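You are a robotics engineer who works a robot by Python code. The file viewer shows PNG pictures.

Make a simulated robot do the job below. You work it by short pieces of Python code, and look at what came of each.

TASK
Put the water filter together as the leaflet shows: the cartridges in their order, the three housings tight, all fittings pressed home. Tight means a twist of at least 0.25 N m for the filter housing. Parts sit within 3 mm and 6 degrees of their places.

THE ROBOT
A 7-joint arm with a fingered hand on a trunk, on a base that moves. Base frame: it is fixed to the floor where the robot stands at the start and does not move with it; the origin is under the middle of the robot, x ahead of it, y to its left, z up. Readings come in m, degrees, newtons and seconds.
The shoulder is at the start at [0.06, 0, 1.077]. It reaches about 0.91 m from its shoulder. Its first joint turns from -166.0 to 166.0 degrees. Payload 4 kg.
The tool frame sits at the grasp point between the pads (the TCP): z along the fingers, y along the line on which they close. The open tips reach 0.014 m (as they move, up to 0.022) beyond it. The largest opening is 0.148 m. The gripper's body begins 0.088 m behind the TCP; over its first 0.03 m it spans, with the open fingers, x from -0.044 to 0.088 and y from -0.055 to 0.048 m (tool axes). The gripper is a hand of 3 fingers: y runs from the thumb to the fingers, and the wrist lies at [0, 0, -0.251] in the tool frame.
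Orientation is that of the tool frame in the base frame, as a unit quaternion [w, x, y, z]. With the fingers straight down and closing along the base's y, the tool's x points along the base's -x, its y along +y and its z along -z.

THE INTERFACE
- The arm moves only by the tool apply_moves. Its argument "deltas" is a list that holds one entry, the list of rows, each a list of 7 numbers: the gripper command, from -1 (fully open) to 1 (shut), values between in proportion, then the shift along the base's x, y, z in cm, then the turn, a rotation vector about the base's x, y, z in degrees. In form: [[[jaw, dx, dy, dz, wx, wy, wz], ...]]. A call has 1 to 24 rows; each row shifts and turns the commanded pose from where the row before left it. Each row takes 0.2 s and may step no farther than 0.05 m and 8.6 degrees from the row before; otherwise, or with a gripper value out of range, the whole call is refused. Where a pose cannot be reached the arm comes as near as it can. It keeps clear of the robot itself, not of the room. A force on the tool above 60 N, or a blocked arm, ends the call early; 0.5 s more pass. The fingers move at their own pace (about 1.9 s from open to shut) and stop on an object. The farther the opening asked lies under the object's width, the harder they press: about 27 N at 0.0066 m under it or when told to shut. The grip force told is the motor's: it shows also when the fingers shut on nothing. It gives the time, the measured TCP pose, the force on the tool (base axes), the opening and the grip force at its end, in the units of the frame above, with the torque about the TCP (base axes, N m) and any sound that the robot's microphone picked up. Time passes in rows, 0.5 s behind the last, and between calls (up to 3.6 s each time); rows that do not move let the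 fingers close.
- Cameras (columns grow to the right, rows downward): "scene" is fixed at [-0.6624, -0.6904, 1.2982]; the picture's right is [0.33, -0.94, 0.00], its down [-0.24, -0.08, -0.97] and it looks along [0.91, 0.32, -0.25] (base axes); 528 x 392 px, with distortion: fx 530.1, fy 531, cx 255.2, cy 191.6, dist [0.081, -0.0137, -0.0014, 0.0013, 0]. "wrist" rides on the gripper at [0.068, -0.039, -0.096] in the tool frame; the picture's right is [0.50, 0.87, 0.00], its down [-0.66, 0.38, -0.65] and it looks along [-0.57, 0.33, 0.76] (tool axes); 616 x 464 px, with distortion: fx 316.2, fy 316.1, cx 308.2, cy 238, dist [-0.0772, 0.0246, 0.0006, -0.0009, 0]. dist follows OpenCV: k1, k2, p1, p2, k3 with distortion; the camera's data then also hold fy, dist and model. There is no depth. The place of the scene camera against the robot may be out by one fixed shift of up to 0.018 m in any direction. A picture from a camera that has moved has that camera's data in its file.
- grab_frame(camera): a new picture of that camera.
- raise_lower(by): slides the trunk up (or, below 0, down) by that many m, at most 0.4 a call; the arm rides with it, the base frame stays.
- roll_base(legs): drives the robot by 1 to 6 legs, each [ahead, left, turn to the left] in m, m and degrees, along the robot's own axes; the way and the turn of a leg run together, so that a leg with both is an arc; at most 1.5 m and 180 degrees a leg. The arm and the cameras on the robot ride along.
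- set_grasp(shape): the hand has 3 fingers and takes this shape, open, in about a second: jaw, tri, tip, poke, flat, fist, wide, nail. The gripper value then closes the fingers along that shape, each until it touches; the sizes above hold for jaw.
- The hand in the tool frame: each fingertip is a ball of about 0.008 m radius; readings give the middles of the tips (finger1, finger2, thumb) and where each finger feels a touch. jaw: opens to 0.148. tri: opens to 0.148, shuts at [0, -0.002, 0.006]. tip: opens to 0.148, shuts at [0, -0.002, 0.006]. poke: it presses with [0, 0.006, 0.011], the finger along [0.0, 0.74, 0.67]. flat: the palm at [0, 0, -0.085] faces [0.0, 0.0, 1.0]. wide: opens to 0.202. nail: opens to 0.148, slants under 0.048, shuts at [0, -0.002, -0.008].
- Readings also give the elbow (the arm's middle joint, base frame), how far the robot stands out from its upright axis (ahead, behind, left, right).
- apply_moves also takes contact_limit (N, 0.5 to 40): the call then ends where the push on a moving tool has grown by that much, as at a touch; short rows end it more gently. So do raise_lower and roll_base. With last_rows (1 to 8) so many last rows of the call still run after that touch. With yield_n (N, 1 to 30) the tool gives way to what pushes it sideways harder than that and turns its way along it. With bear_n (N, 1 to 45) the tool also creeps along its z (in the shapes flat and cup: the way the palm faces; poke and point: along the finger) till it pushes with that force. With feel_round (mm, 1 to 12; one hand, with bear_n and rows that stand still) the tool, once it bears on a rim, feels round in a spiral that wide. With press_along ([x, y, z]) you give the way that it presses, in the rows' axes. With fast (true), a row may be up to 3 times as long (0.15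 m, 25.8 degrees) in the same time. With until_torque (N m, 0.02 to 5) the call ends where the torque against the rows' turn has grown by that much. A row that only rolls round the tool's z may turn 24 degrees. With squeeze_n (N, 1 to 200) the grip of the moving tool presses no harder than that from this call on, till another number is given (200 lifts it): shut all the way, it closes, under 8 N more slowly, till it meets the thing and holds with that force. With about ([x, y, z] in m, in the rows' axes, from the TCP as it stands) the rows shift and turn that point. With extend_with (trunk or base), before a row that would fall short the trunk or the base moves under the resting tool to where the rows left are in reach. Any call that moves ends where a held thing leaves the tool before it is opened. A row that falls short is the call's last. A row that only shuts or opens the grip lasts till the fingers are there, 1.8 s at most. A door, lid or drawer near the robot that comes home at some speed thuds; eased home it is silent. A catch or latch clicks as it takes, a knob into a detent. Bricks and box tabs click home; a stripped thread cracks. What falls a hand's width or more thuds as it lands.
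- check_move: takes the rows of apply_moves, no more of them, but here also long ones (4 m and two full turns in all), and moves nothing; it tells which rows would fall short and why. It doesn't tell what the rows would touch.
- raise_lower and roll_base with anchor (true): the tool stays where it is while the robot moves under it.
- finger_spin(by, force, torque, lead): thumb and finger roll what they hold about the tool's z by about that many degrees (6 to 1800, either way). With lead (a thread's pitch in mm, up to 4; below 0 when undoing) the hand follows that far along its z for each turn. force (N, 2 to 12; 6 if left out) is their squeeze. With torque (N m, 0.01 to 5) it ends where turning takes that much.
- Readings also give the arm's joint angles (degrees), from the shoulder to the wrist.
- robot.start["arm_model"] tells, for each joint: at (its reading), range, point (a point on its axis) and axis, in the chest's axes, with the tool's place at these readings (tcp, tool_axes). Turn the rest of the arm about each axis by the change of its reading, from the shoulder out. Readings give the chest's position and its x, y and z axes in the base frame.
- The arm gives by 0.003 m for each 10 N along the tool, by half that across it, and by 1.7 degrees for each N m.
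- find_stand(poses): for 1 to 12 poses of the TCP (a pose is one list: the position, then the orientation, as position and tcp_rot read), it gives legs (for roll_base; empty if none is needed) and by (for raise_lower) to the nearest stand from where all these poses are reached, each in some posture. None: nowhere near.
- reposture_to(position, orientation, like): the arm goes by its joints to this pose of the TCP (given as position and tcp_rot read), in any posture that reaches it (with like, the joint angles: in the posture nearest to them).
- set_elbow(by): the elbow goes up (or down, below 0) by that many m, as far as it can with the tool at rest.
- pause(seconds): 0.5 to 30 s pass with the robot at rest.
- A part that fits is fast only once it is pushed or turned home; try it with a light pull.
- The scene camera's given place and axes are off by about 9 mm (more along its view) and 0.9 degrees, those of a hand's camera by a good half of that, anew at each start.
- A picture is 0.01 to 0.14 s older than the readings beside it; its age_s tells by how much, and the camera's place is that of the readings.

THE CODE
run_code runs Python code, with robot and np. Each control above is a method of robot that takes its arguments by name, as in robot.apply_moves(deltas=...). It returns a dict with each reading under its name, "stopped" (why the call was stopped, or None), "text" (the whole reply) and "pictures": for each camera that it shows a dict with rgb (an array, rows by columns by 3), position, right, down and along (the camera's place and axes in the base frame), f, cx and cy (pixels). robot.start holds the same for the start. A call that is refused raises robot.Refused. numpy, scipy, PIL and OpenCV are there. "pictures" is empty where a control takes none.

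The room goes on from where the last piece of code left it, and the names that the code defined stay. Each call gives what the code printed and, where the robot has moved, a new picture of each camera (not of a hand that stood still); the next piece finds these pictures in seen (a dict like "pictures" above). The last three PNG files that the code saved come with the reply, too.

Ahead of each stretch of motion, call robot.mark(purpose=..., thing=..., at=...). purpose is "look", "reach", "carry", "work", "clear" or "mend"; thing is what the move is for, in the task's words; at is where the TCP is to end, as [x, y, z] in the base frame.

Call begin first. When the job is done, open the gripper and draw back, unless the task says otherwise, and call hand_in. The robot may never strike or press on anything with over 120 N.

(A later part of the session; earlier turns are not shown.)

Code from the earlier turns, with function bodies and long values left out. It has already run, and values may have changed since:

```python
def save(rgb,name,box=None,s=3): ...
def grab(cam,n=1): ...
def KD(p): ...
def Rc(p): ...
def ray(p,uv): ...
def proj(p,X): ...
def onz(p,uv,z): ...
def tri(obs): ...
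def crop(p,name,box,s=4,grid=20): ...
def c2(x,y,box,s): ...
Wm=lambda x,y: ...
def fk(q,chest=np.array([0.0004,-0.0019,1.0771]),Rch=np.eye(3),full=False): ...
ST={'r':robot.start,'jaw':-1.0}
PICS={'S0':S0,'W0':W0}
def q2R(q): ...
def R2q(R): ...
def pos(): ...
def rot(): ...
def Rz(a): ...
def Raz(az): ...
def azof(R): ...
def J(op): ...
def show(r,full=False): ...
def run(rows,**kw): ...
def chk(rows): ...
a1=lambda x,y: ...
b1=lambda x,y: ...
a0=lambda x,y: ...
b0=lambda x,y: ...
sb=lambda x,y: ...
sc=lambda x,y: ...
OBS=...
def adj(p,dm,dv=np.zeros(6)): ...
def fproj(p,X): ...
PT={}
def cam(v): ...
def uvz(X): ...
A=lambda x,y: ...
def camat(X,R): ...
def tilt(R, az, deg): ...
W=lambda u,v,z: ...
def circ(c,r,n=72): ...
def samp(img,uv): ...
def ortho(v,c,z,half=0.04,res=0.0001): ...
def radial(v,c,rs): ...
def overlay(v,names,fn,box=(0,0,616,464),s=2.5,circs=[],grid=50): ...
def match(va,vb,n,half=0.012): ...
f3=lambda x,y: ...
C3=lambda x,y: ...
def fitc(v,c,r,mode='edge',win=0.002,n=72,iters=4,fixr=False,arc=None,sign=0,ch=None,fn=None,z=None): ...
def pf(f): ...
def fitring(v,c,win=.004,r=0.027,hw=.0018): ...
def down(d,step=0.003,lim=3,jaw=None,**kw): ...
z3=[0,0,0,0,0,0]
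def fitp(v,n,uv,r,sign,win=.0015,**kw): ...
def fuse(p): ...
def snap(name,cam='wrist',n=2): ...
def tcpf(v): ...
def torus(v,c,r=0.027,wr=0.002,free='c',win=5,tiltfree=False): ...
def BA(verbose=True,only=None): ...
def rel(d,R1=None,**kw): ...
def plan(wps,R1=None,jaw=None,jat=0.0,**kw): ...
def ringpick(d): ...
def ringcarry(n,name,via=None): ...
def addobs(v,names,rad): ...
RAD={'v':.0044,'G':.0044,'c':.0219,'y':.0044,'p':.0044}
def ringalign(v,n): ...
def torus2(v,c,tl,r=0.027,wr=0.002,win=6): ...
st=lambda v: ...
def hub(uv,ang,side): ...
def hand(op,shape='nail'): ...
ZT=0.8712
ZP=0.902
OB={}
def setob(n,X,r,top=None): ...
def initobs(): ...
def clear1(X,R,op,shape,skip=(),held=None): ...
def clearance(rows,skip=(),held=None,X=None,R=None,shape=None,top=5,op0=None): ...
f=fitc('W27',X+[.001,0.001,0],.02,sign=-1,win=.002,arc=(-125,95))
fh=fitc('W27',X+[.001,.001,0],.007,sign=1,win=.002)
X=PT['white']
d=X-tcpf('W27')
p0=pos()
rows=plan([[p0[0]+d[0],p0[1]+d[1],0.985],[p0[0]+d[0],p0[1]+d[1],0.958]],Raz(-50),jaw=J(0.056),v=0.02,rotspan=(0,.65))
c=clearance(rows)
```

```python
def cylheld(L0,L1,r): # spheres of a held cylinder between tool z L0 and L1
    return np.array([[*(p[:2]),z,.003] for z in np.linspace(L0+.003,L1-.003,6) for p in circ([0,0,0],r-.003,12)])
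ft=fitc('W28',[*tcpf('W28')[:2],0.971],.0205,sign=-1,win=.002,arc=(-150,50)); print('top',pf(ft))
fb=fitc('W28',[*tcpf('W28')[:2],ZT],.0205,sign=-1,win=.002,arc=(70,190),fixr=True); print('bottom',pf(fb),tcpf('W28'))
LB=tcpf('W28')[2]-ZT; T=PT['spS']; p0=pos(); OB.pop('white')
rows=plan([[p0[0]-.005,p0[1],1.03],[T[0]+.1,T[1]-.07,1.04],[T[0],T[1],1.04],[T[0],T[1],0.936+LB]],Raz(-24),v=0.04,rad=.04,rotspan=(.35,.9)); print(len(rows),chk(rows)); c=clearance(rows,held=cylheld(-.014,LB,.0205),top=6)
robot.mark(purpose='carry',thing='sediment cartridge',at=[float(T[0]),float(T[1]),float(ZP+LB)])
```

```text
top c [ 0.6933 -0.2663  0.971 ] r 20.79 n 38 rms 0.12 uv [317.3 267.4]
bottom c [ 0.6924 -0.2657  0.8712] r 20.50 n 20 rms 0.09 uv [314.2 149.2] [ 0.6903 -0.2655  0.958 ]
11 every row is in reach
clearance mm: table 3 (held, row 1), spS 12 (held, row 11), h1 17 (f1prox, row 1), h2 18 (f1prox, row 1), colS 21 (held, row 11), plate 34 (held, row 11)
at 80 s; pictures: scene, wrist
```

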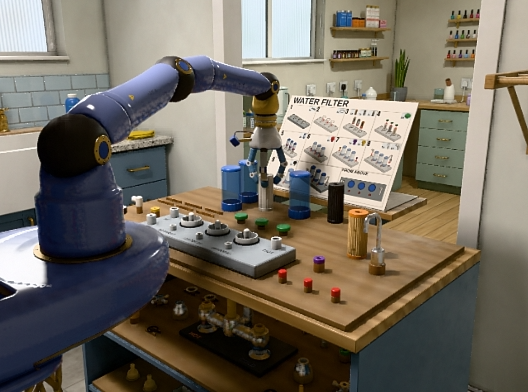

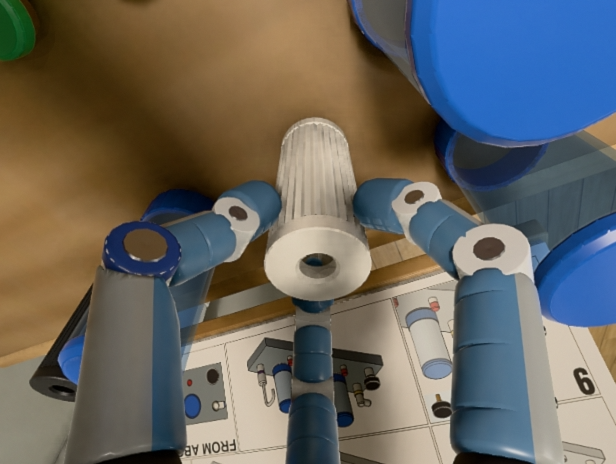

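```python
r=run(rows); snap('W29',n=3)
def cartalign(v,n,LB,sg=-1,ch=None):
    addobs(v,['vS','vC','vM','GP'],RAD); BA(False,['sp'+n]); t=tcpf(v); az=azof(PICS[v]['Rt'])+180
    ft=fitc(v,[*t[:2],t[2]-LB+0.1],.0205,sign=sg,win=.003,ch=ch,arc=(az+80,az+280)); print('top',pf(ft),ft['c']-t)
    fb=fitc(v,[*t[:2],t[2]-LB],.0205,sign=0,win=.003,arc=(az-60,az+60),fixr=True); print('bottom',pf(fb),fb['c']-t)
    overlay(v,['sp'+n],'a.png',(200,40,430,320),4.5,circs=[(ft['c'],ft['r']),(fb['c'],.0205),(PT['col'+n],.022)])
    d=PT['sp'+n]-fb['c']; print('d',d); return d
d=cartalign('W29','S',LB)
```

```text
t 82.8 pos [0.431, -0.1623, 1.0246] az -24.4 tilt 0.3 F [0.7, -0.4, -0.1] T [0.01, 0.0, 0.0] op 0.0359 gf 14.8 stopped None
    fingertips: [[0.0236, 0.0136, 0.005], [-0.0227, 0.0136, 0.0052], [0.001, -0.0225, 0.005]]
    touch: [[0.0183, 0.0111, 0.0051], [-0.0181, 0.0108, 0.0054], [-0.0018, -0.0181, 0.0064]]
    joint angles: [-64.6, 19.1, -52.2, 120.6, 20.2, 48.9, -58.7]
    joints allow a turn about the tool's z of: [270.0, -130.0]
  + vS c [ 0.3779 -0.1381  0.9127] r 4.38 n 72 rms 0.07 uv [312.8  33.5] [-0.4  0.7  0. ]
  + vC c [ 0.3415 -0.2205  0.9127] r 4.44 n 72 rms 0.09 uv [157.5  36.7] [-0.5  0.7  0. ]
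  + GP c [ 0.4046 -0.0677  0.9227] r 4.44 n 72 rms 0.09 uv [450.9  29.7] [-0.4  0.9  0. ]
BA cost 44.8, largest change yellow 0.7 mm w [-1.1 -5.6 -7.2] [-0.56 -0.18 -0.38]
spS [ 0.4299 -0.1615  0.9272] [0.5 0.5 0.8] uvz [0.0248 0.4586 0.9272]
top c [ 0.4354 -0.1625  1.0377] r 20.69 n 33 rms 0.11 uv [317.8 269.6] [ 0.0042 -0.      0.0132]
bottom c [ 0.4342 -0.1619  0.9377] r 20.50 n 23 rms 0.12 uv [314.9 150. ] [ 0.003   0.0006 -0.0868]
d [-0.0043  0.0004 -0.0105]
at 83 s; pictures: scene, wrist, a.png
```

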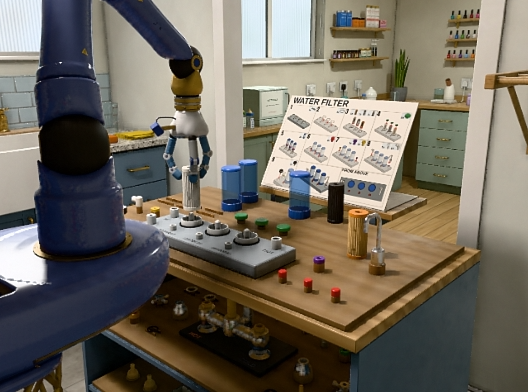

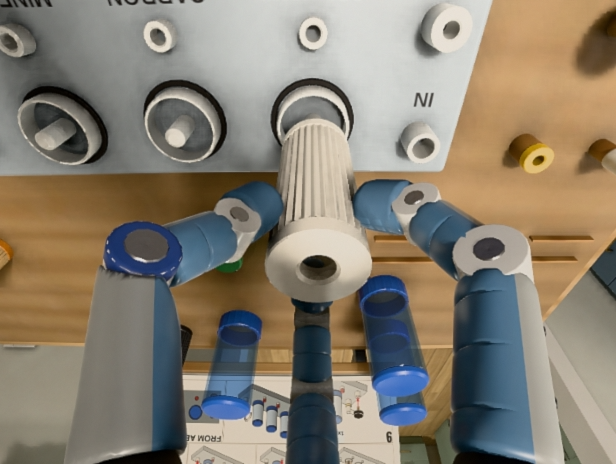

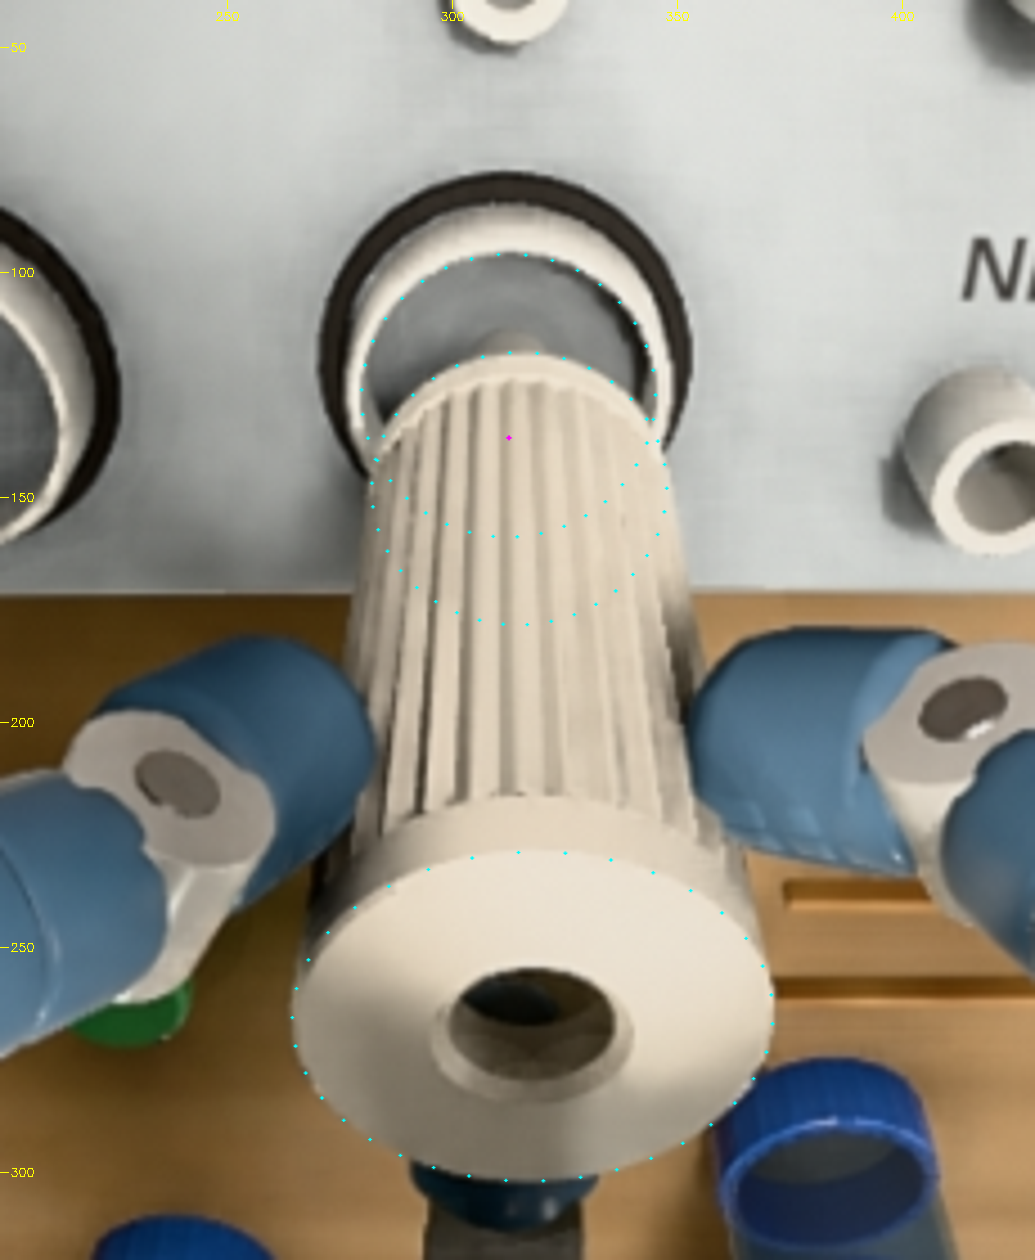

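```python
j=ST['jaw']; d=d+np.array([.0002,0,0])
r=run([[j,d[0]*100,d[1]*100,-0.4,0,0,0]]+[[j,0,0,-0.4,0,0,0]]*10,contact_limit=8,squeeze_n=27)
print('bottom z',pos()[2]-LB)
```

```text
t 85.8 pos [0.4255, -0.1637, 0.9867] az -24.3 tilt 0.4 F [0.3, -0.8, 3.7] T [0.01, -0.07, -0.02] op 0.0376 gf 26.9 stopped stopped in row 11: the force on the tool changed by as much as was asked; the commanded pose now lies on the row's line, as far along as the tool got
    fingertips: [[0.0221, 0.014, 0.0054], [-0.0216, 0.0142, 0.0049], [-0.0005, -0.0219, 0.0036]]
    touch: [[0.0179, 0.0122, 0.0043], [-0.018, 0.0127, 0.0056], [-0.0013, -0.0173, 0.0046]]
    joint angles: [-60.3, 22.7, -47.6, 124.1, 25.2, 42.5, -63.1]
    joints allow a turn about the tool's z of: [270.0, -130.0]
    stopped in row 11: the force on the tool changed by as much as was asked; the commanded pose now lies on the row's line, as far along as the tool got
bottom z 0.8999456815235437
at 86 s; pictures: scene, wrist
```

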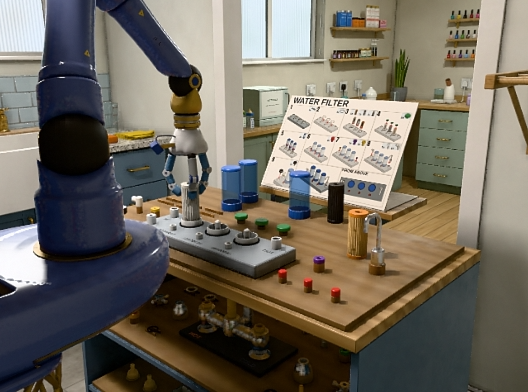

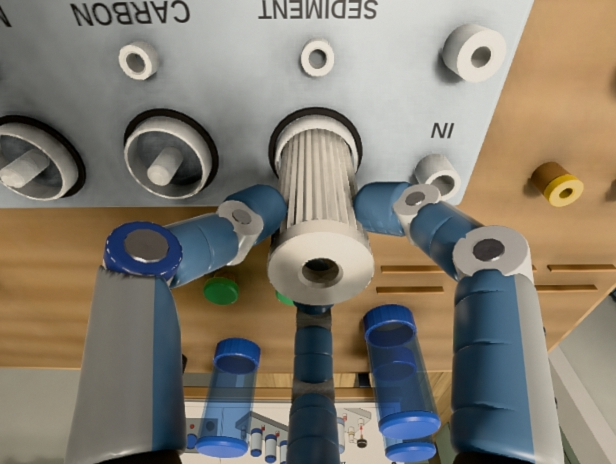

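```python
robot.mark(purpose='work',thing='sediment cartridge',at=[float(x) for x in pos()])
def topz(v,r=.0203,sg=-1,ch=None,z=1.003,n='S'):
    az=azof(PICS[v]['Rt'])+180; c=np.array([*PT['sp'+n][:2],z]); p=cam(v)
    f=fitc(v,c,r,sign=sg,win=.003,ch=ch,arc=(az+80,az+280)); X=p['position']+(f['c']-p['position'])*r/f['r']; return X,X-PT['sp'+n]
snap('W30',n=1); print(topz('W30'))
r=down(0.012,0.002,20); print('bottom z',pos()[2]-LB)
r=down(-0.006,0.0015,5) if False else r
snap('W31',n=1); print(topz('W31'))
```

```text
(array([ 0.4291, -0.1614,  1.0015]), array([-0.0008,  0.0001,  0.0743]))
t 87.5 pos [0.4271, -0.1623, 0.9851] az -24.4 tilt 0.4 F [-0.2, 0.0, 5.1] T [0.03, -0.06, -0.03] op 0.0379 gf 26.6 stopped stopped in row 6: the force on the tool changed by as much as was asked; the commanded pose now lies on the row's line, as far along as the tool got
    fingertips: [[0.021, 0.012, 0.0033], [-0.0235, 0.0129, 0.0054], [-0.0005, -0.0219, 0.0036]]
    touch: [[0.0177, 0.0115, 0.0036], [-0.0189, 0.0114, 0.0051], [-0.0013, -0.0181, 0.0039]]
    joint angles: [-60.0, 22.8, -47.2, 123.9, 25.1, 42.6, -62.9]
    joints allow a turn about the tool's z of: [270.0, -130.0]
    stopped in row 6: the force on the tool changed by as much as was asked; the commanded pose now lies on the row's line, as far along as the tool got
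bottom z 0.8983456815235437
(array([ 0.4292, -0.1607,  1.0016]), array([-0.0007,  0.0009,  0.0744]))
at 87 s; pictures: scene, wrist
```

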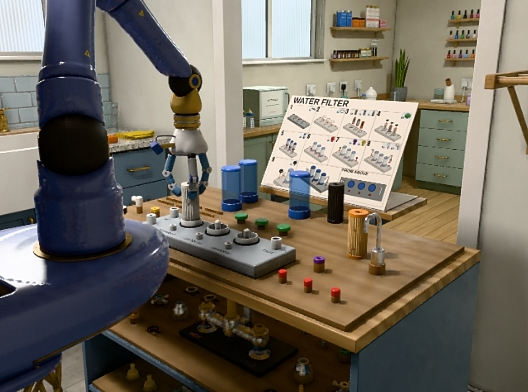

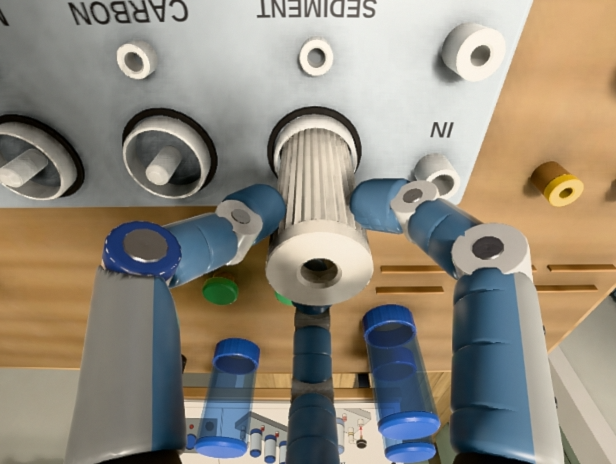

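```python
r=run([[ST['jaw'],0,0,0.15,0,0,0]]*3+[[ST['jaw']]+z3]*2)
snap('W32',n=1); print(topz('W32'))
```

```text
t 88.5 pos [0.4252, -0.1611, 0.9883] az -24.3 tilt 0.5 F [1.2, 0.1, -1.4] T [-0.02, -0.06, 0.02] op 0.0379 gf 26.8 stopped None
    mean force: [1.22, -0.27, -0.6]
    fingertips: [[0.021, 0.012, 0.0033], [-0.0235, 0.0129, 0.0054], [-0.0005, -0.0219, 0.0036]]
    touch: [[0.0185, 0.011, 0.0039], [-0.0185, 0.0122, 0.0054], [-0.0009, -0.0176, 0.0036]]
    joint angles: [-60.5, 22.2, -47.6, 124.0, 24.4, 42.8, -62.4]
    joints allow a turn about the tool's z of: [270.0, -130.0]
(array([ 0.4282, -0.1603,  1.0048]), array([-0.0017,  0.0012,  0.0776]))
at 89 s; pictures: scene, wrist
```

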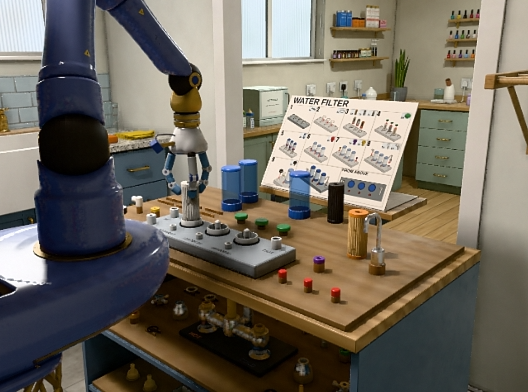

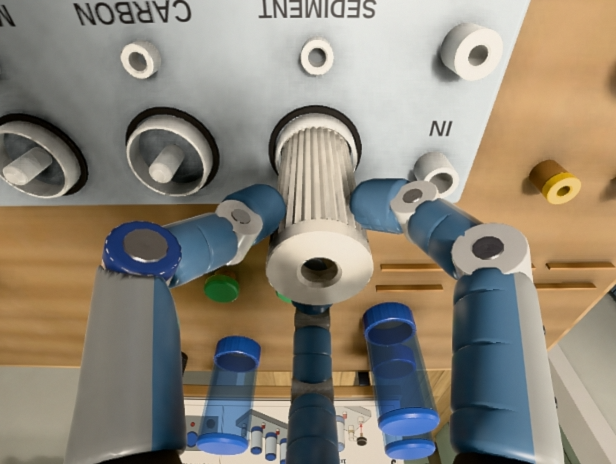

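```python
robot.mark(purpose='work',thing='sediment cartridge',at=[0.4265,-0.1622,0.986])
j=ST['jaw']
r=run([[j,0,0,1.0,0,0,0],[j,0,0,1.4,0,0,0],[j,0.1,-0.1,0.7,0,0,0]])
snap('W33',n=2); d=cartalign('W33','S',LB-0.001)
```

```text
t 89.5 pos [0.4268, -0.164, 1.0182] az -24.3 tilt 0.1 F [-0.1, 0.7, -0.4] T [-0.01, 0.01, -0.01] op 0.0378 gf 26.6 stopped None
    fingertips: [[0.021, 0.012, 0.0033], [-0.0235, 0.0129, 0.0054], [-0.0005, -0.0219, 0.0036]]
    touch: [[0.0182, 0.0102, 0.0038], [-0.0183, 0.0118, 0.0049], [-0.0018, -0.0168, 0.0034]]
    joint angles: [-63.1, 18.6, -50.3, 121.7, 19.3, 47.7, -58.1]
    joints allow a turn about the tool's z of: [270.0, -130.0]
  + vS c [ 0.3787 -0.139   0.9126] r 4.33 n 72 rms 0.08 uv [318.4  43.9] [ 0.4 -0.3  0. ]
  + vC c [ 0.3424 -0.2209  0.9126] r 4.47 n 72 rms 0.10 uv [162.2  46.6] [0.4 0.1 0. ]
  + vM c [ 0.3061 -0.3032  0.9126] r 4.26 n 62 rms 0.14 uv [12.9 51.4] [0.5 0.2 0. ]
  + GP c [ 0.4052 -0.069   0.9226] r 4.43 n 72 rms 0.08 uv [457.6  41.1] [ 0.3 -0.7  0. ]
BA cost 46.5, largest change yellow 0.5 mm w [-1.1 -5.6 -7.2] [-0.54 -0.2  -0.39]
spS [ 0.4299 -0.1616  0.9272] [0.5 0.4 0.8] uvz [0.0248 0.4586 0.9272]
top c [ 0.4316 -0.1635  1.0323] r 20.99 n 29 rms 0.13 uv [318.8 271.8] [0.0049 0.0007 0.0142]
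bottom c [ 0.4294 -0.1635  0.9323] r 20.50 n 23 rms 0.14 uv [314.5 151.1] [ 0.0026  0.0007 -0.0858]
d [ 0.0005  0.0019 -0.0052]
at 89 s; pictures: scene, wrist, a.png
```

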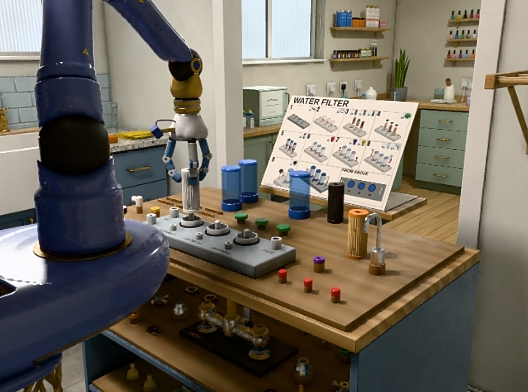

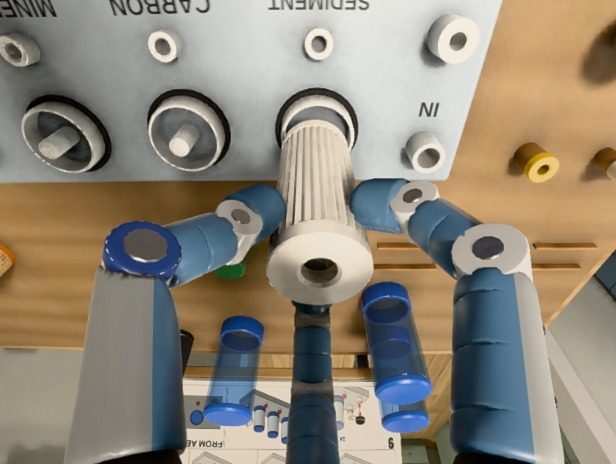

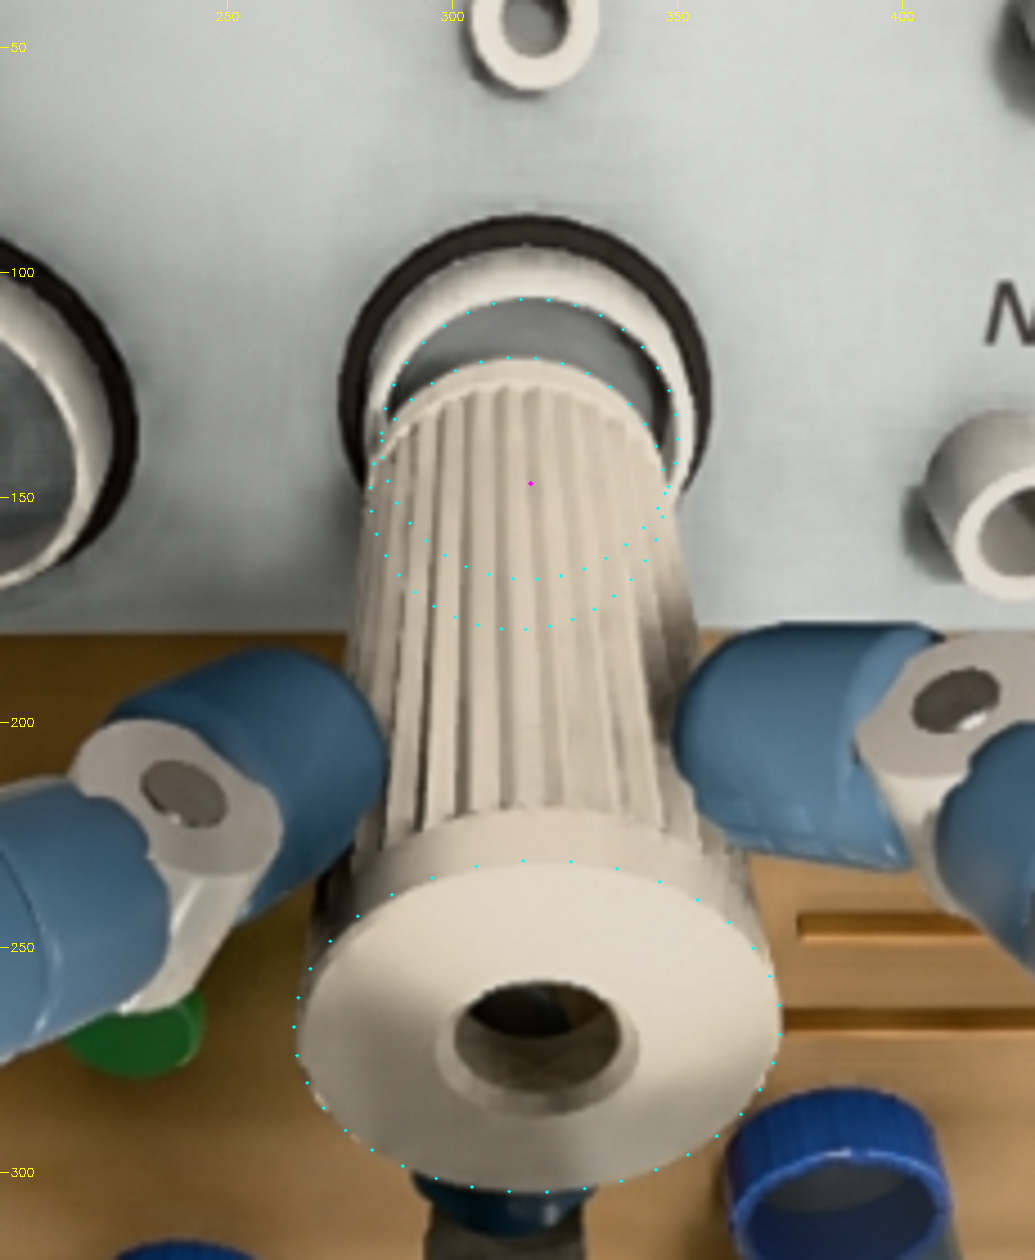

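```python
r=run([[j,d[0]*100+.02,d[1]*100,-0.1,0,0,0]]+[[j,0,0,-0.35,0,0,0]]*10,contact_limit=3)
print('bottom z',pos()[2]-LB+.0015)
```

```text
t 92.4 pos [0.4283, -0.1607, 0.985] az -24.3 tilt 0.1 F [-0.1, 0.9, 1.1] T [0.0, -0.02, -0.05] op 0.0378 gf 26.9 stopped stopped in row 11: the force on the tool changed by as much as was asked; the commanded pose now lies on the row's line, as far along as the tool got
    fingertips: [[0.021, 0.012, 0.0033], [-0.0235, 0.0129, 0.0054], [-0.0005, -0.0219, 0.0036]]
    touch: [[0.0177, 0.0109, 0.0048], [-0.0183, 0.012, 0.0049], [-0.0008, -0.017, 0.0046]]
    joint angles: [-59.3, 22.7, -46.1, 123.5, 24.0, 42.8, -61.7]
    joints allow a turn about the tool's z of: [270.0, -130.0]
    stopped in row 11: the force on the tool changed by as much as was asked; the commanded pose now lies on the row's line, as far along as the tool got
bottom z 0.8997456815235436
at 92 s; pictures: scene, wrist
```

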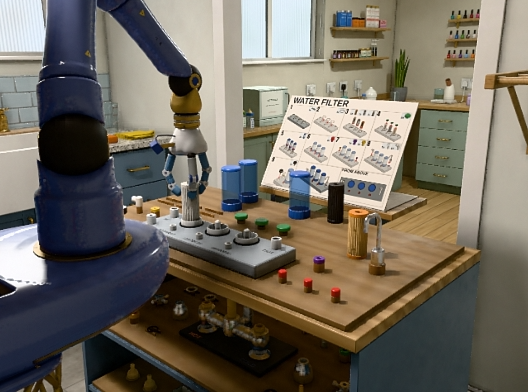

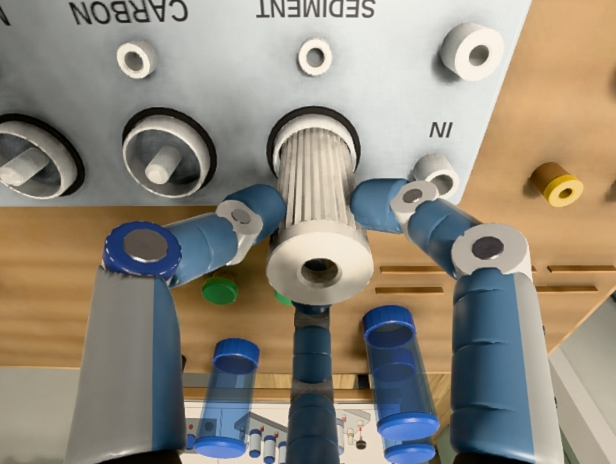

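```python
r=run([[j,0,0,-0.3,0,0,0]]*2+[[j]+z3]*6,bear_n=32)
snap('W34',n=1); print(topz('W34'))
```

```text
t 94.1 pos [0.4283, -0.1623, 0.983] az -24.4 tilt 0.3 F [-3.2, -2.1, 30.5] T [-0.07, -0.03, -0.02] op 0.0386 gf 27.0 stopped None
    mean force: [-2.97, -0.75, 31.45]
    fingertips: [[0.0218, 0.0114, 0.0033], [-0.0232, 0.0128, 0.004], [-0.0005, -0.0219, 0.0036]]
    touch: [[0.0181, 0.0112, 0.0041], [-0.0186, 0.0105, 0.0042], [-0.0007, -0.017, 0.004]]
    joint angles: [-58.6, 23.1, -45.4, 123.7, 24.6, 42.1, -62.2]
    joints allow a turn about the tool's z of: [270.0, -190.0]
(array([ 0.4301, -0.1611,  1.0018]), array([0.0002, 0.0005, 0.0746]))
at 94 s; pictures: scene, wrist
```

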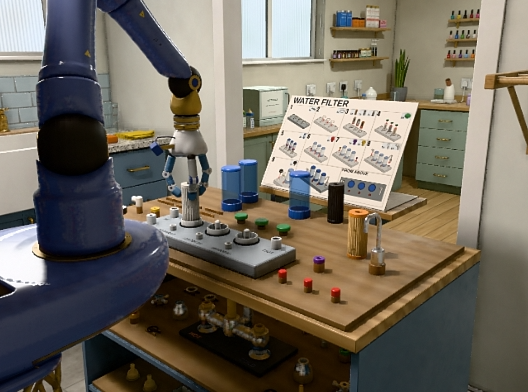

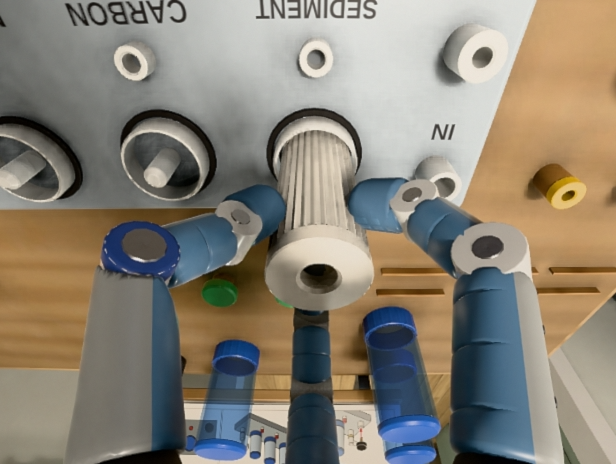

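```python
r=run([[j,0,0,0.5,0,0,0],[j,0,0,0.45,0,0,0],[j,0,0,0.2,0,0,0],[j,0,0,0.2,0,0,0]]+[[j]+z3]*2)
snap('W35',n=1); print(topz('W35'))
```

```text
t 95.4 pos [0.4293, -0.1622, 0.9864] az -24.3 tilt 0.2 F [-0.3, 0.6, 0.2] T [0.02, -0.01, 0.02] op 0.038 gf 27.4 stopped None
    mean force: [0.13, -0.4, -0.36]
    fingertips: [[0.0232, 0.0112, 0.0039], [-0.0236, 0.0135, 0.0053], [-0.0005, -0.0219, 0.0036]]
    touch: [[0.0184, 0.0112, 0.0042], [-0.0193, 0.0108, 0.0051], [-0.0011, -0.0164, 0.0047]]
    joint angles: [-58.9, 22.5, -45.7, 123.4, 23.5, 42.9, -61.4]
    joints allow a turn about the tool's z of: [270.0, -130.0]
(array([ 0.4313, -0.1599,  1.0036]), array([0.0014, 0.0017, 0.0764]))
at 95 s; pictures: scene, wrist
```

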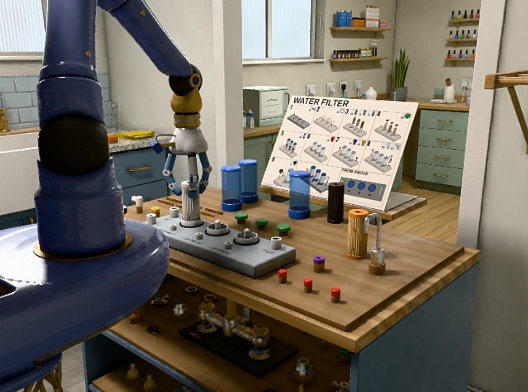

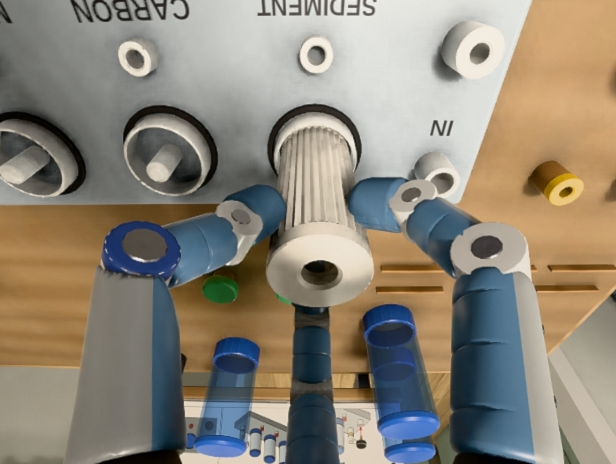

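```python
setob('white',[*PT['spS'][:2],1.002],.0205); OB.pop('spS')
X=PT['black']
for az in (-80,-70,-60,-50,0,10,20):
    R=tilt(Raz(az),-30,7); o=clear1(np.array([X[0],X[1],.958]),R,.058,'jaw',skip=['black']); print(az,sorted([(round(d*1000),n,l) for n,(d,l) in o.items()])[:3])
RB=tilt(Raz(-65),-30,7); p0=pos()
rel_=[[j,0,0,-0.25,0,0,0],[J(0.06)]+z3]
rows=plan([[p0[0],p0[1],1.035],[X[0]-.05,X[1]+.02,1.03],[X[0]-.003,X[1]+.002,0.997]],RB,jaw=J(0.06),v=0.045,rad=.04,rotspan=(.15,.9),p0=p0-[0,0,.0025]); print(len(rows),chk(rel_+rows+[[J(.06),0,0,-4,0,0,0]])); c=clearance(rel_+rows,skip=['white'])
```

```text
-80 [(23, 'h3', 'f1mid'), (67, 'table', 'thtip'), (78, 'leaflet', 'f2tip')]
-70 [(14, 'h3', 'f1mid'), (68, 'table', 'thtip'), (74, 'leaflet', 'f2tip')]
-60 [(6, 'h3', 'f1mid'), (68, 'table', 'thtip'), (70, 'leaflet', 'f2tip')]
-50 [(0, 'h3', 'f1mid'), (67, 'leaflet', 'f2tip'), (68, 'table', 'thtip')]
0 [(23, 'h3', 'f1prox'), (67, 'leaflet', 'f2tip'), (68, 'table', 'f1tip')]
10 [(33, 'h3', 'f1prox'), (68, 'table', 'f1tip'), (69, 'leaflet', 'f2tip')]
20 [(43, 'h3', 'f1mid'), (67, 'table', 'f1tip'), (72, 'leaflet', 'f2tip')]
12 every row is in reach
clearance mm: black 16 (thtip, row 14), h3 21 (f1tip, row 14), colS 54 (f1tip, row 2), IN 63 (f1tip, row 2), plate 67 (f1tip, row 2)
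at 95 s; pictures: scene, wrist
```

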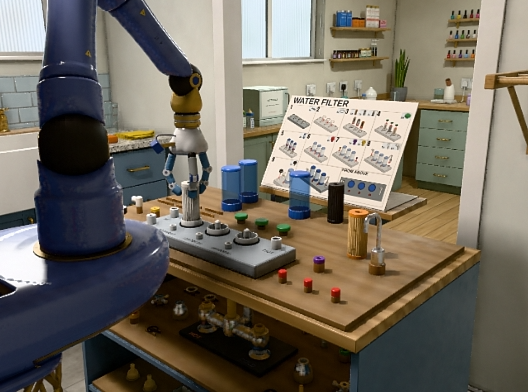

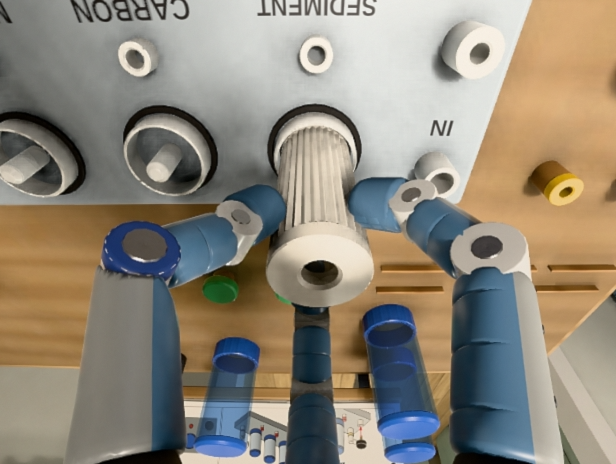

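```python
RB=tilt(Raz(0),-30,7)
rows=plan([[p0[0],p0[1],1.045],[X[0]-.06,X[1]+.01,1.03],[X[0]-.003,X[1]+.002,0.997]],RB,jaw=J(0.06),v=0.045,rad=.035,rotspan=(.15,.9),p0=p0-[0,0,.0025]); print(len(rows),chk(rel_+rows+[[J(.06),0,0,-4,0,0,0]])); c=clearance(rows,X=p0-[0,0,.0025],op0=.06); assert c>.004
robot.mark(purpose='clear',thing='sediment cartridge',at=[float(p0[0]),float(p0[1]),1.04])
r=run(rel_)
robot.mark(purpose='reach',thing='carbon cartridge',at=[float(X[0]),float(X[1]),0.958])
r=run(rows); snap('W36',n=2); overlay('W36',['black'],'a.png',circs=[([X[0],X[1],.9726],.0203)])
```

```text
12 every row is in reach
clearance mm: white 7 (f1tip, row 2), black 16 (f1tip, row 12), h3 29 (f1tip, row 12), colS 59 (f1tip, row 1), IN 62 (f1tip, row 1)
t 96.8 pos [0.4285, -0.1606, 0.9836] az -24.3 tilt 0.2 F [0.0, 0.6, 0.1] T [0.01, 0.0, 0.01] op 0.0606 gf 0.1 stopped None
    fingertips: [[0.0334, 0.019, 0.0062], [-0.0326, 0.019, 0.0055], [-0.0002, -0.0377, 0.0051]]
    joint angles: [-58.7, 22.8, -45.3, 123.6, 23.9, 42.4, -61.6]
    joints allow a turn about the tool's z of: [270.0, -130.0]
t 99.8 pos [0.6358, -0.4649, 0.9965] az 0.4 tilt 6.6 F [0.5, -0.1, -0.8] T [-0.02, -0.01, 0.0] op 0.0591 gf 0.0 stopped None
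    fingertips: [[0.0334, 0.019, 0.0062], [-0.0326, 0.019, 0.0055], [0.0, -0.0382, 0.0052]]
    joint angles: [-4.8, 63.3, -32.2, 42.9, 30.3, 72.9, -100.8]
    joints allow a turn about the tool's z of: [280.0, -80.0]
at 100 s; pictures: scene, wrist, a.png
```

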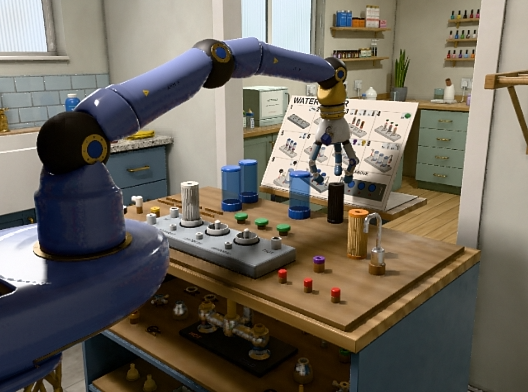

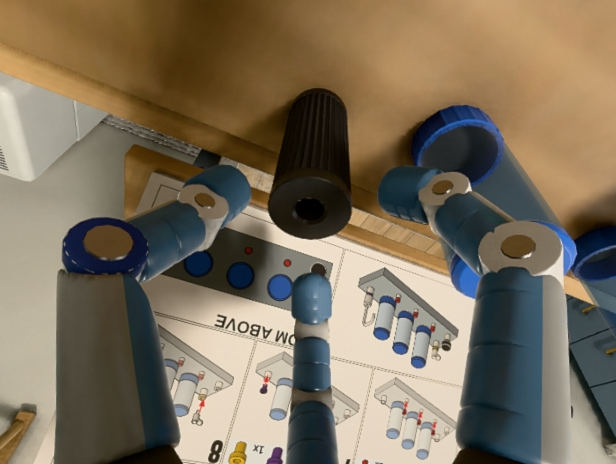

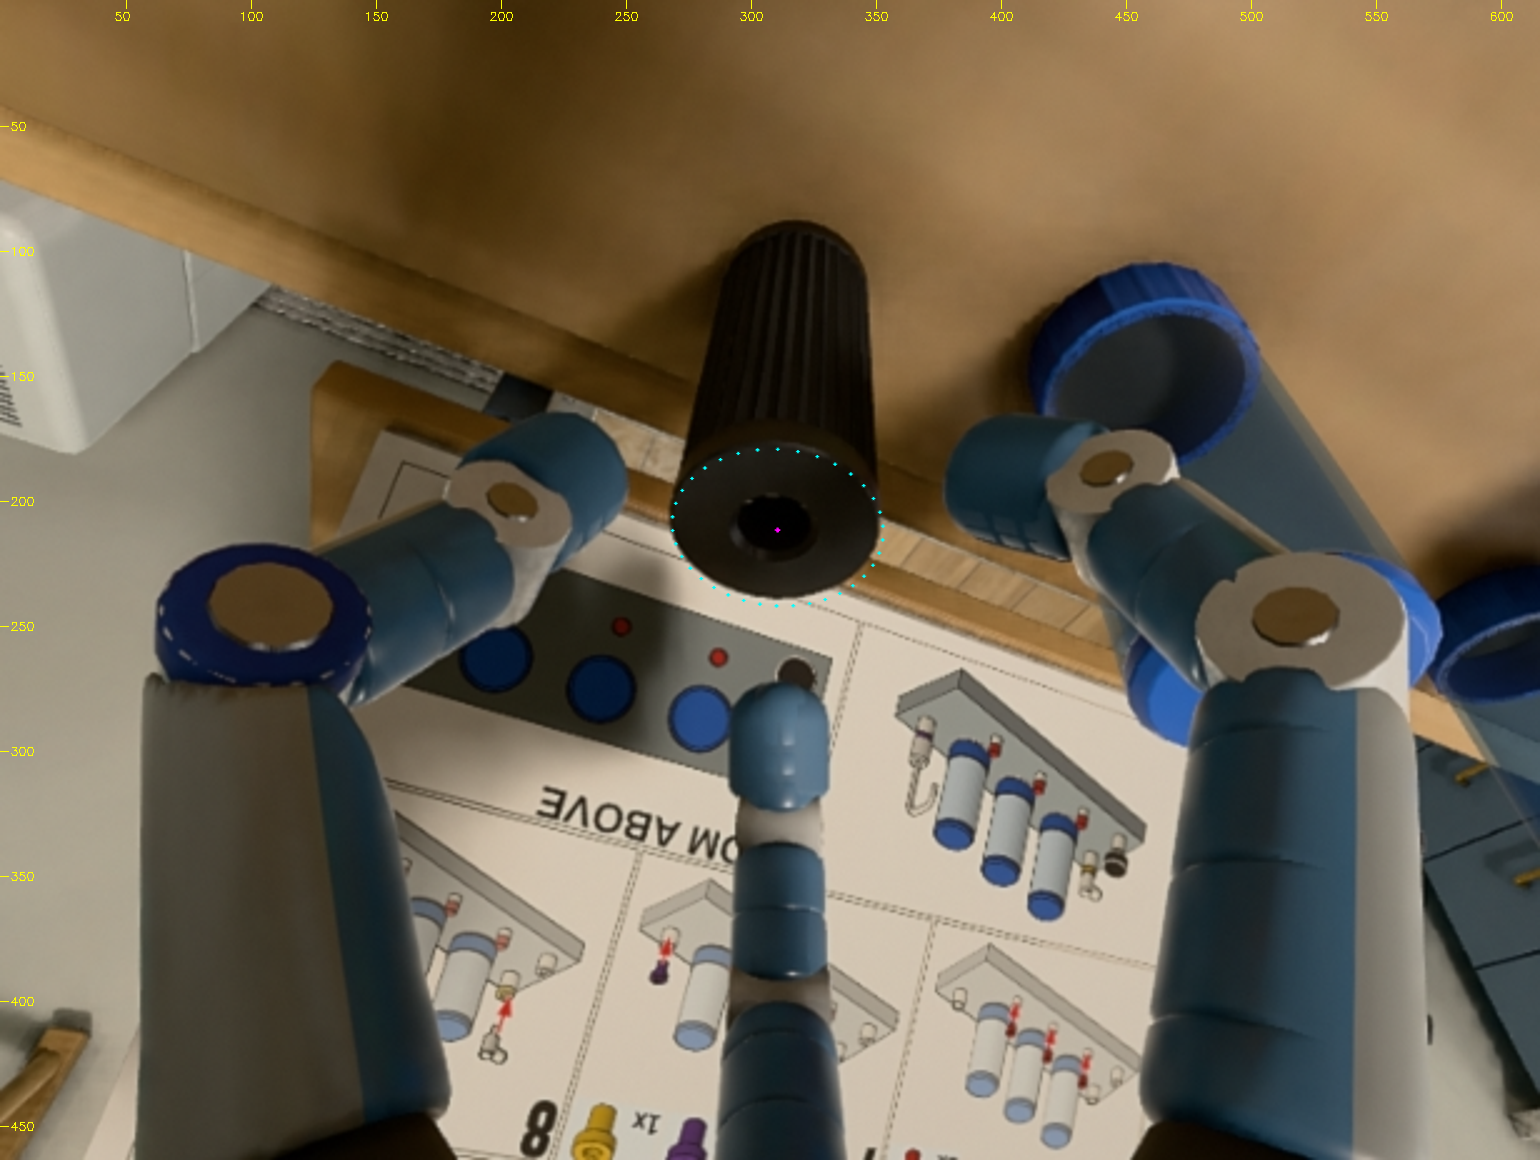

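```python
f=fitc('W36',[X[0]-.001,X[1],.9726],.0203,sign=1,win=.003,arc=(-100,100)); print(pf(f))
fb=fitc('W36',[X[0]-.001,X[1],ZT],.0203,sign=1,win=.003,arc=(120,240),fixr=True); print(pf(fb))
G=np.array([*((f['c']+fb['c'])/2)[:2],0.953])-rot()@[0,0,.0055]; d=G-tcpf('W36'); print(G,d); p0=pos()
rows=plan([p0+[d[0],d[1],-.012],p0+d],None,v=0.02); print(len(rows),chk(rows)); setob('black',f['c'],.0205); c=clearance(rows); assert c>.004
r=run(rows); r=run([[1]+z3],squeeze_n=15); snap('W37',n=1)
```

```text
c [ 0.6414 -0.4682  0.9726] r 20.06 n 38 rms 0.11 uv [309.  210.3]
c [ 0.6432 -0.4685  0.8712] r 20.30 n 23 rms 0.08 uv [317.6 116.4]
[ 0.6417 -0.4681  0.9585] [ 0.0052 -0.0034 -0.0381]
2 every row is in reach
clearance mm: black 8 (f1tip, row 2), h3 25 (f1prox, row 2), leaflet 68 (f2tip, row 2), table 68 (f1tip, row 2), g3 121 (f1mid, row 2)
t 100.5 pos [0.6442, -0.4691, 0.9584] az 0.3 tilt 6.7 F [0.6, -0.2, -0.1] T [0.03, 0.01, 0.01] op 0.0591 gf 0.1 stopped None
    fingertips: [[0.0334, 0.019, 0.0062], [-0.0326, 0.019, 0.0055], [0.0, -0.0382, 0.0052]]
    joint angles: [-3.8, 67.5, -30.9, 40.7, 30.6, 70.4, -100.4]
    joints allow a turn about the tool's z of: [280.0, -80.0]
t 102.0 pos [0.6442, -0.469, 0.9585] az 0.5 tilt 6.7 F [0.6, -0.1, -0.4] T [-0.03, 0.0, 0.01] op 0.0365 gf 14.8 stopped None
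    mean force: [-0.02, 0.18, 0.34]
    fingertips: [[0.0218, 0.0125, 0.0055], [-0.0217, 0.0102, 0.005], [0.0002, -0.0255, 0.0061]]
    touch: [[0.0186, 0.0119, 0.0056], [-0.0178, 0.0074, 0.0047], [0.0016, -0.0201, 0.0049]]
    joint angles: [-3.8, 67.5, -31.0, 40.8, 30.6, 70.2, -100.4]
    joints allow a turn about the tool's z of: [280.0, -80.0]
at 102 s; pictures: scene, wrist
```

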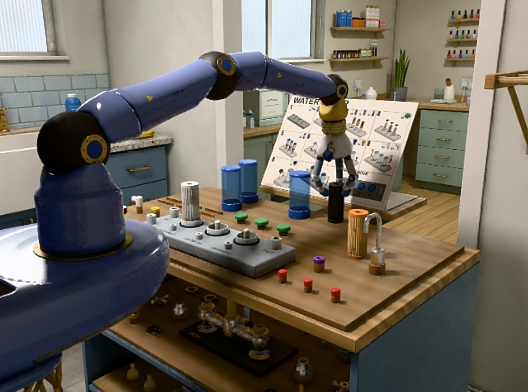

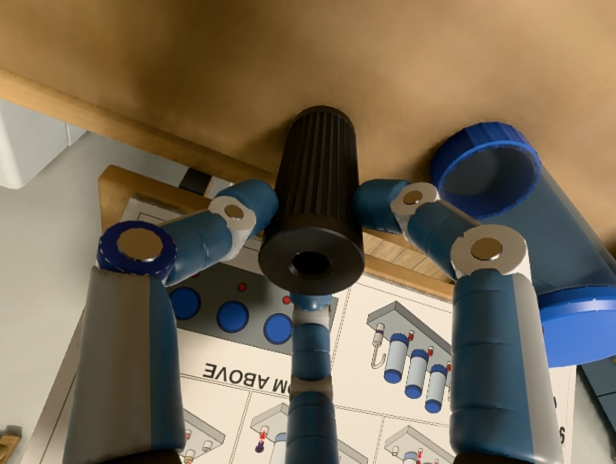

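```python
def heldcyl_world(c0,ztop,zbot,r,v):  # spheres in the tool frame of an upright cylinder
    P=np.array([[*(p[:2]),z] for z in np.linspace(zbot+.003,ztop-.003,6) for p in circ([c0[0],c0[1],0],r-.003,12)])
    return np.c_[(P-tcpf(v))@PICS[v]['Rt'],np.full(len(P),.003)]
def cartpose(v,LB,sg,ch=None,L=0.1014):
    t=tcpf(v); az=azof(PICS[v]['Rt'])+180; p=cam(v); R=PICS[v]['Rt']
    ft=fitc(v,[*t[:2],t[2]-LB+L],.0203,sign=sg,win=.004,ch=ch,arc=(az+75,az+285)); top=p['position']+(ft['c']-p['position'])*.0202/ft['r']
    fb=fitc(v,[*t[:2],t[2]-LB],.0203,sign=0,win=.004,arc=(az-60,az+60),fixr=True)
    print('top',pf(ft),ft['c']-t,'by size',top-t); print('bottom',pf(fb),fb['c']-t); return ft,fb
LB=tcpf('W37')[2]-ZT; ft,fb=cartpose('W37',LB,1); off=(fb['c']-tcpf('W37'))*[1,1,0]
HC=heldcyl_world(fb['c'],.9726,ZT,.0205,'W37'); OB.pop('black'); T=PT['spC']-off; p0=pos()
rows=plan([[p0[0]-.012,p0[1]+.004,1.03],[T[0]+.04,T[1]-.04,1.04],[T[0],T[1],1.035],[T[0],T[1],0.935+LB]],None,v=0.04,rad=.04); print(len(rows),chk(rows)); c=clearance(rows,held=HC,skip=['table'],top=6); assert c>.004
robot.mark(purpose='carry',thing='carbon cartridge',at=[float(T[0]),float(T[1]),float(ZP+LB)])
r=run(rows); snap('W38',n=2); addobs('W38',['vS','vC','vM','GP'],RAD); BA(False,['spC']); ft,fb=cartpose('W38',LB,1); d=PT['spC']-fb['c']; print(d,'cmd-meas',np.array([T[0],T[1],0.935+LB])-pos())
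```

```text
top c [ 0.6441 -0.4688  0.9726] r 20.12 n 28 rms 0.13 uv [310.4 266.3] [-0.0003 -0.0004  0.0138] by size [ 0.0001 -0.0004  0.0135]
bottom c [ 0.6465 -0.4684  0.8712] r 20.30 n 23 rms 0.10 uv [321.1 137.1] [ 0.0022  0.0001 -0.0876]
12 every row is in reach
clearance mm: table 3 (held, row 1), spC 11 (held, row 12), colC 20 (held, row 12), h3 25 (f1prox, row 1), plate 33 (held, row 12), vC 37 (held, row 12)
Traceback (most recent call last):
  File "code70", line 12, in <module>
    rows=plan([[p0[0]-.012,p0[1]+.004,1.03],[T[0]+.04,T[1]-.04,1.04],[T[0],T[1],1.035],[T[0],T[1],0.935+LB]],None,v=0.04,rad=.04); print(len(rows),chk(rows)); c=clearance(rows,held=HC,skip=['table'],top=6); assert c>.004
                                                                                                                                                                                                                      ^^^^^^
AssertionError
at 102 s; pictures: scene, wrist
```

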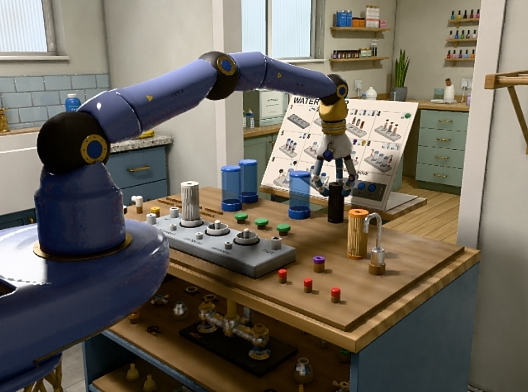

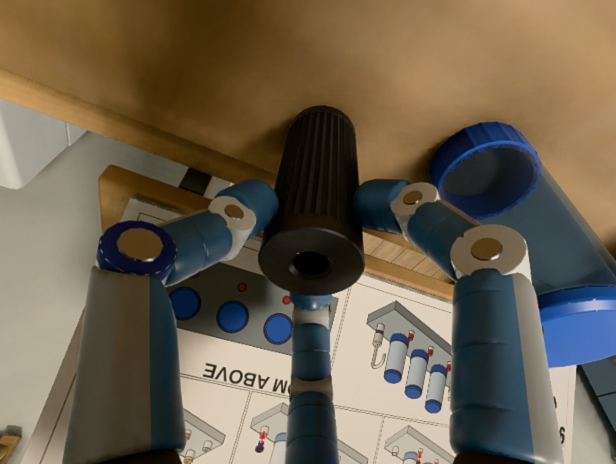

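```python
_c1=clear1
def clear1(X,R,op,shape,skip=(),held=None): return {k:v for k,v in _c1(X,R,op,shape,skip,held).items() if k not in skip}
robot.mark(purpose='carry',thing='carbon cartridge',at=[float(T[0]),float(T[1]),float(ZP+LB)])
r=run(rows); snap('W38',n=2); addobs('W38',['vS','vC','vM','GP'],RAD); BA(False,['spC']); ft,fb=cartpose('W38',LB,1); d=PT['spC']-fb['c']; print(d,'cmd-meas',np.array([T[0],T[1],0.935+LB])-pos())
```

```text
t 104.9 pos [0.3928, -0.2451, 1.023] az 0.5 tilt 6.8 F [0.4, 0.6, -1.3] T [0.01, 0.01, -0.01] op 0.0369 gf 15.0 stopped None
    fingertips: [[0.0231, 0.0127, 0.0055], [-0.0211, 0.0118, 0.0051], [0.0, -0.0246, 0.0046]]
    touch: [[0.0183, 0.0106, 0.0051], [-0.0176, 0.0097, 0.0051], [0.0018, -0.0194, 0.0049]]
    joint angles: [-49.1, 8.1, -45.5, 130.8, 7.7, 37.0, -85.2]
    joints allow a turn about the tool's z of: [310.0, -90.0]
  + vS c [ 0.3794 -0.1392  0.9126] r 4.27 n 72 rms 0.09 uv [491.1 105.8] [ 1.  -0.4  0. ]
  + vC c [ 0.343  -0.2216  0.9126] r 4.36 n 72 rms 0.08 uv [367.9  34.6] [ 1.  -0.6  0. ]
  + GP c [ 0.406  -0.0688  0.9227] r 4.30 n 72 rms 0.14 uv [582.8 157.4] [ 1.  -0.3  0. ]
BA cost 47.9, largest change r3 0.2 mm w [-1.1 -5.5 -7.2] [-0.52 -0.19 -0.38]
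spC [ 0.3936 -0.2438  0.9273] [0.5 0.4 0.8] uvz [-0.0651  0.4584  0.9273]
top c [ 0.3911 -0.2447  1.0366] r 20.28 n 32 rms 0.14 uv [311.1 266.6] [-0.001   0.0005  0.0138] by size [-0.0014  0.0005  0.0141]
bottom c [ 0.394  -0.2455  0.9352] r 20.30 n 20 rms 0.12 uv [319.4 137.7] [ 0.0019 -0.0002 -0.0876]
[-0.0004  0.0017 -0.0079] cmd-meas [-0.0015  0.0012 -0.0004]
at 105 s; pictures: scene, wrist
```

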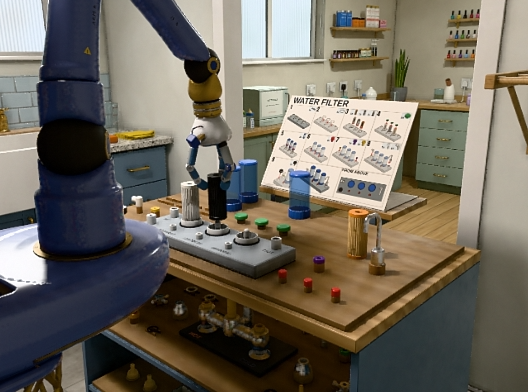

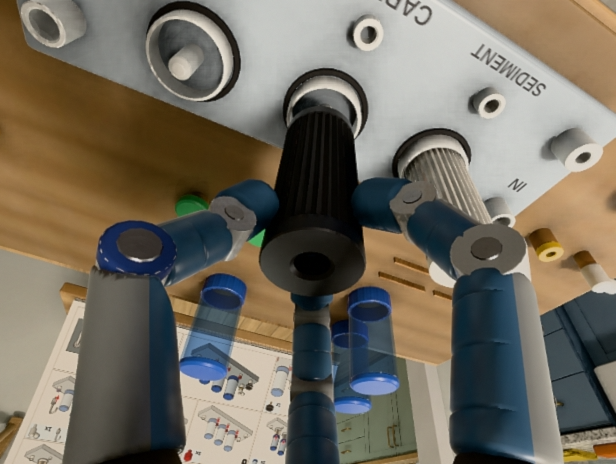

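```python
j=ST['jaw']
r=run([[j,0.02,d[1]*100,-0.3,0,0,0]]+[[j,0,0,-0.45,0,0,0]]*8,contact_limit=10)
print('bottom z',pos()[2]-LB)
```

```text
t 107.2 pos [0.3934, -0.2425, 0.9867] az 0.4 tilt 6.9 F [1.1, -2.3, 8.8] T [-0.04, 0.04, 0.0] op 0.0371 gf 15.1 stopped None
    fingertips: [[0.0224, 0.0128, 0.0057], [-0.0221, 0.0122, 0.0057], [0.0, -0.0246, 0.0046]]
    touch: [[0.0172, 0.0115, 0.0051], [-0.0184, 0.0084, 0.0049], [0.0003, -0.0204, 0.0053]]
    joint angles: [-47.3, 14.3, -44.2, 133.0, 17.0, 30.9, -93.2]
    joints allow a turn about the tool's z of: [310.0, -90.0]
bottom z 0.8990739245715382
at 107 s; pictures: scene, wrist
```

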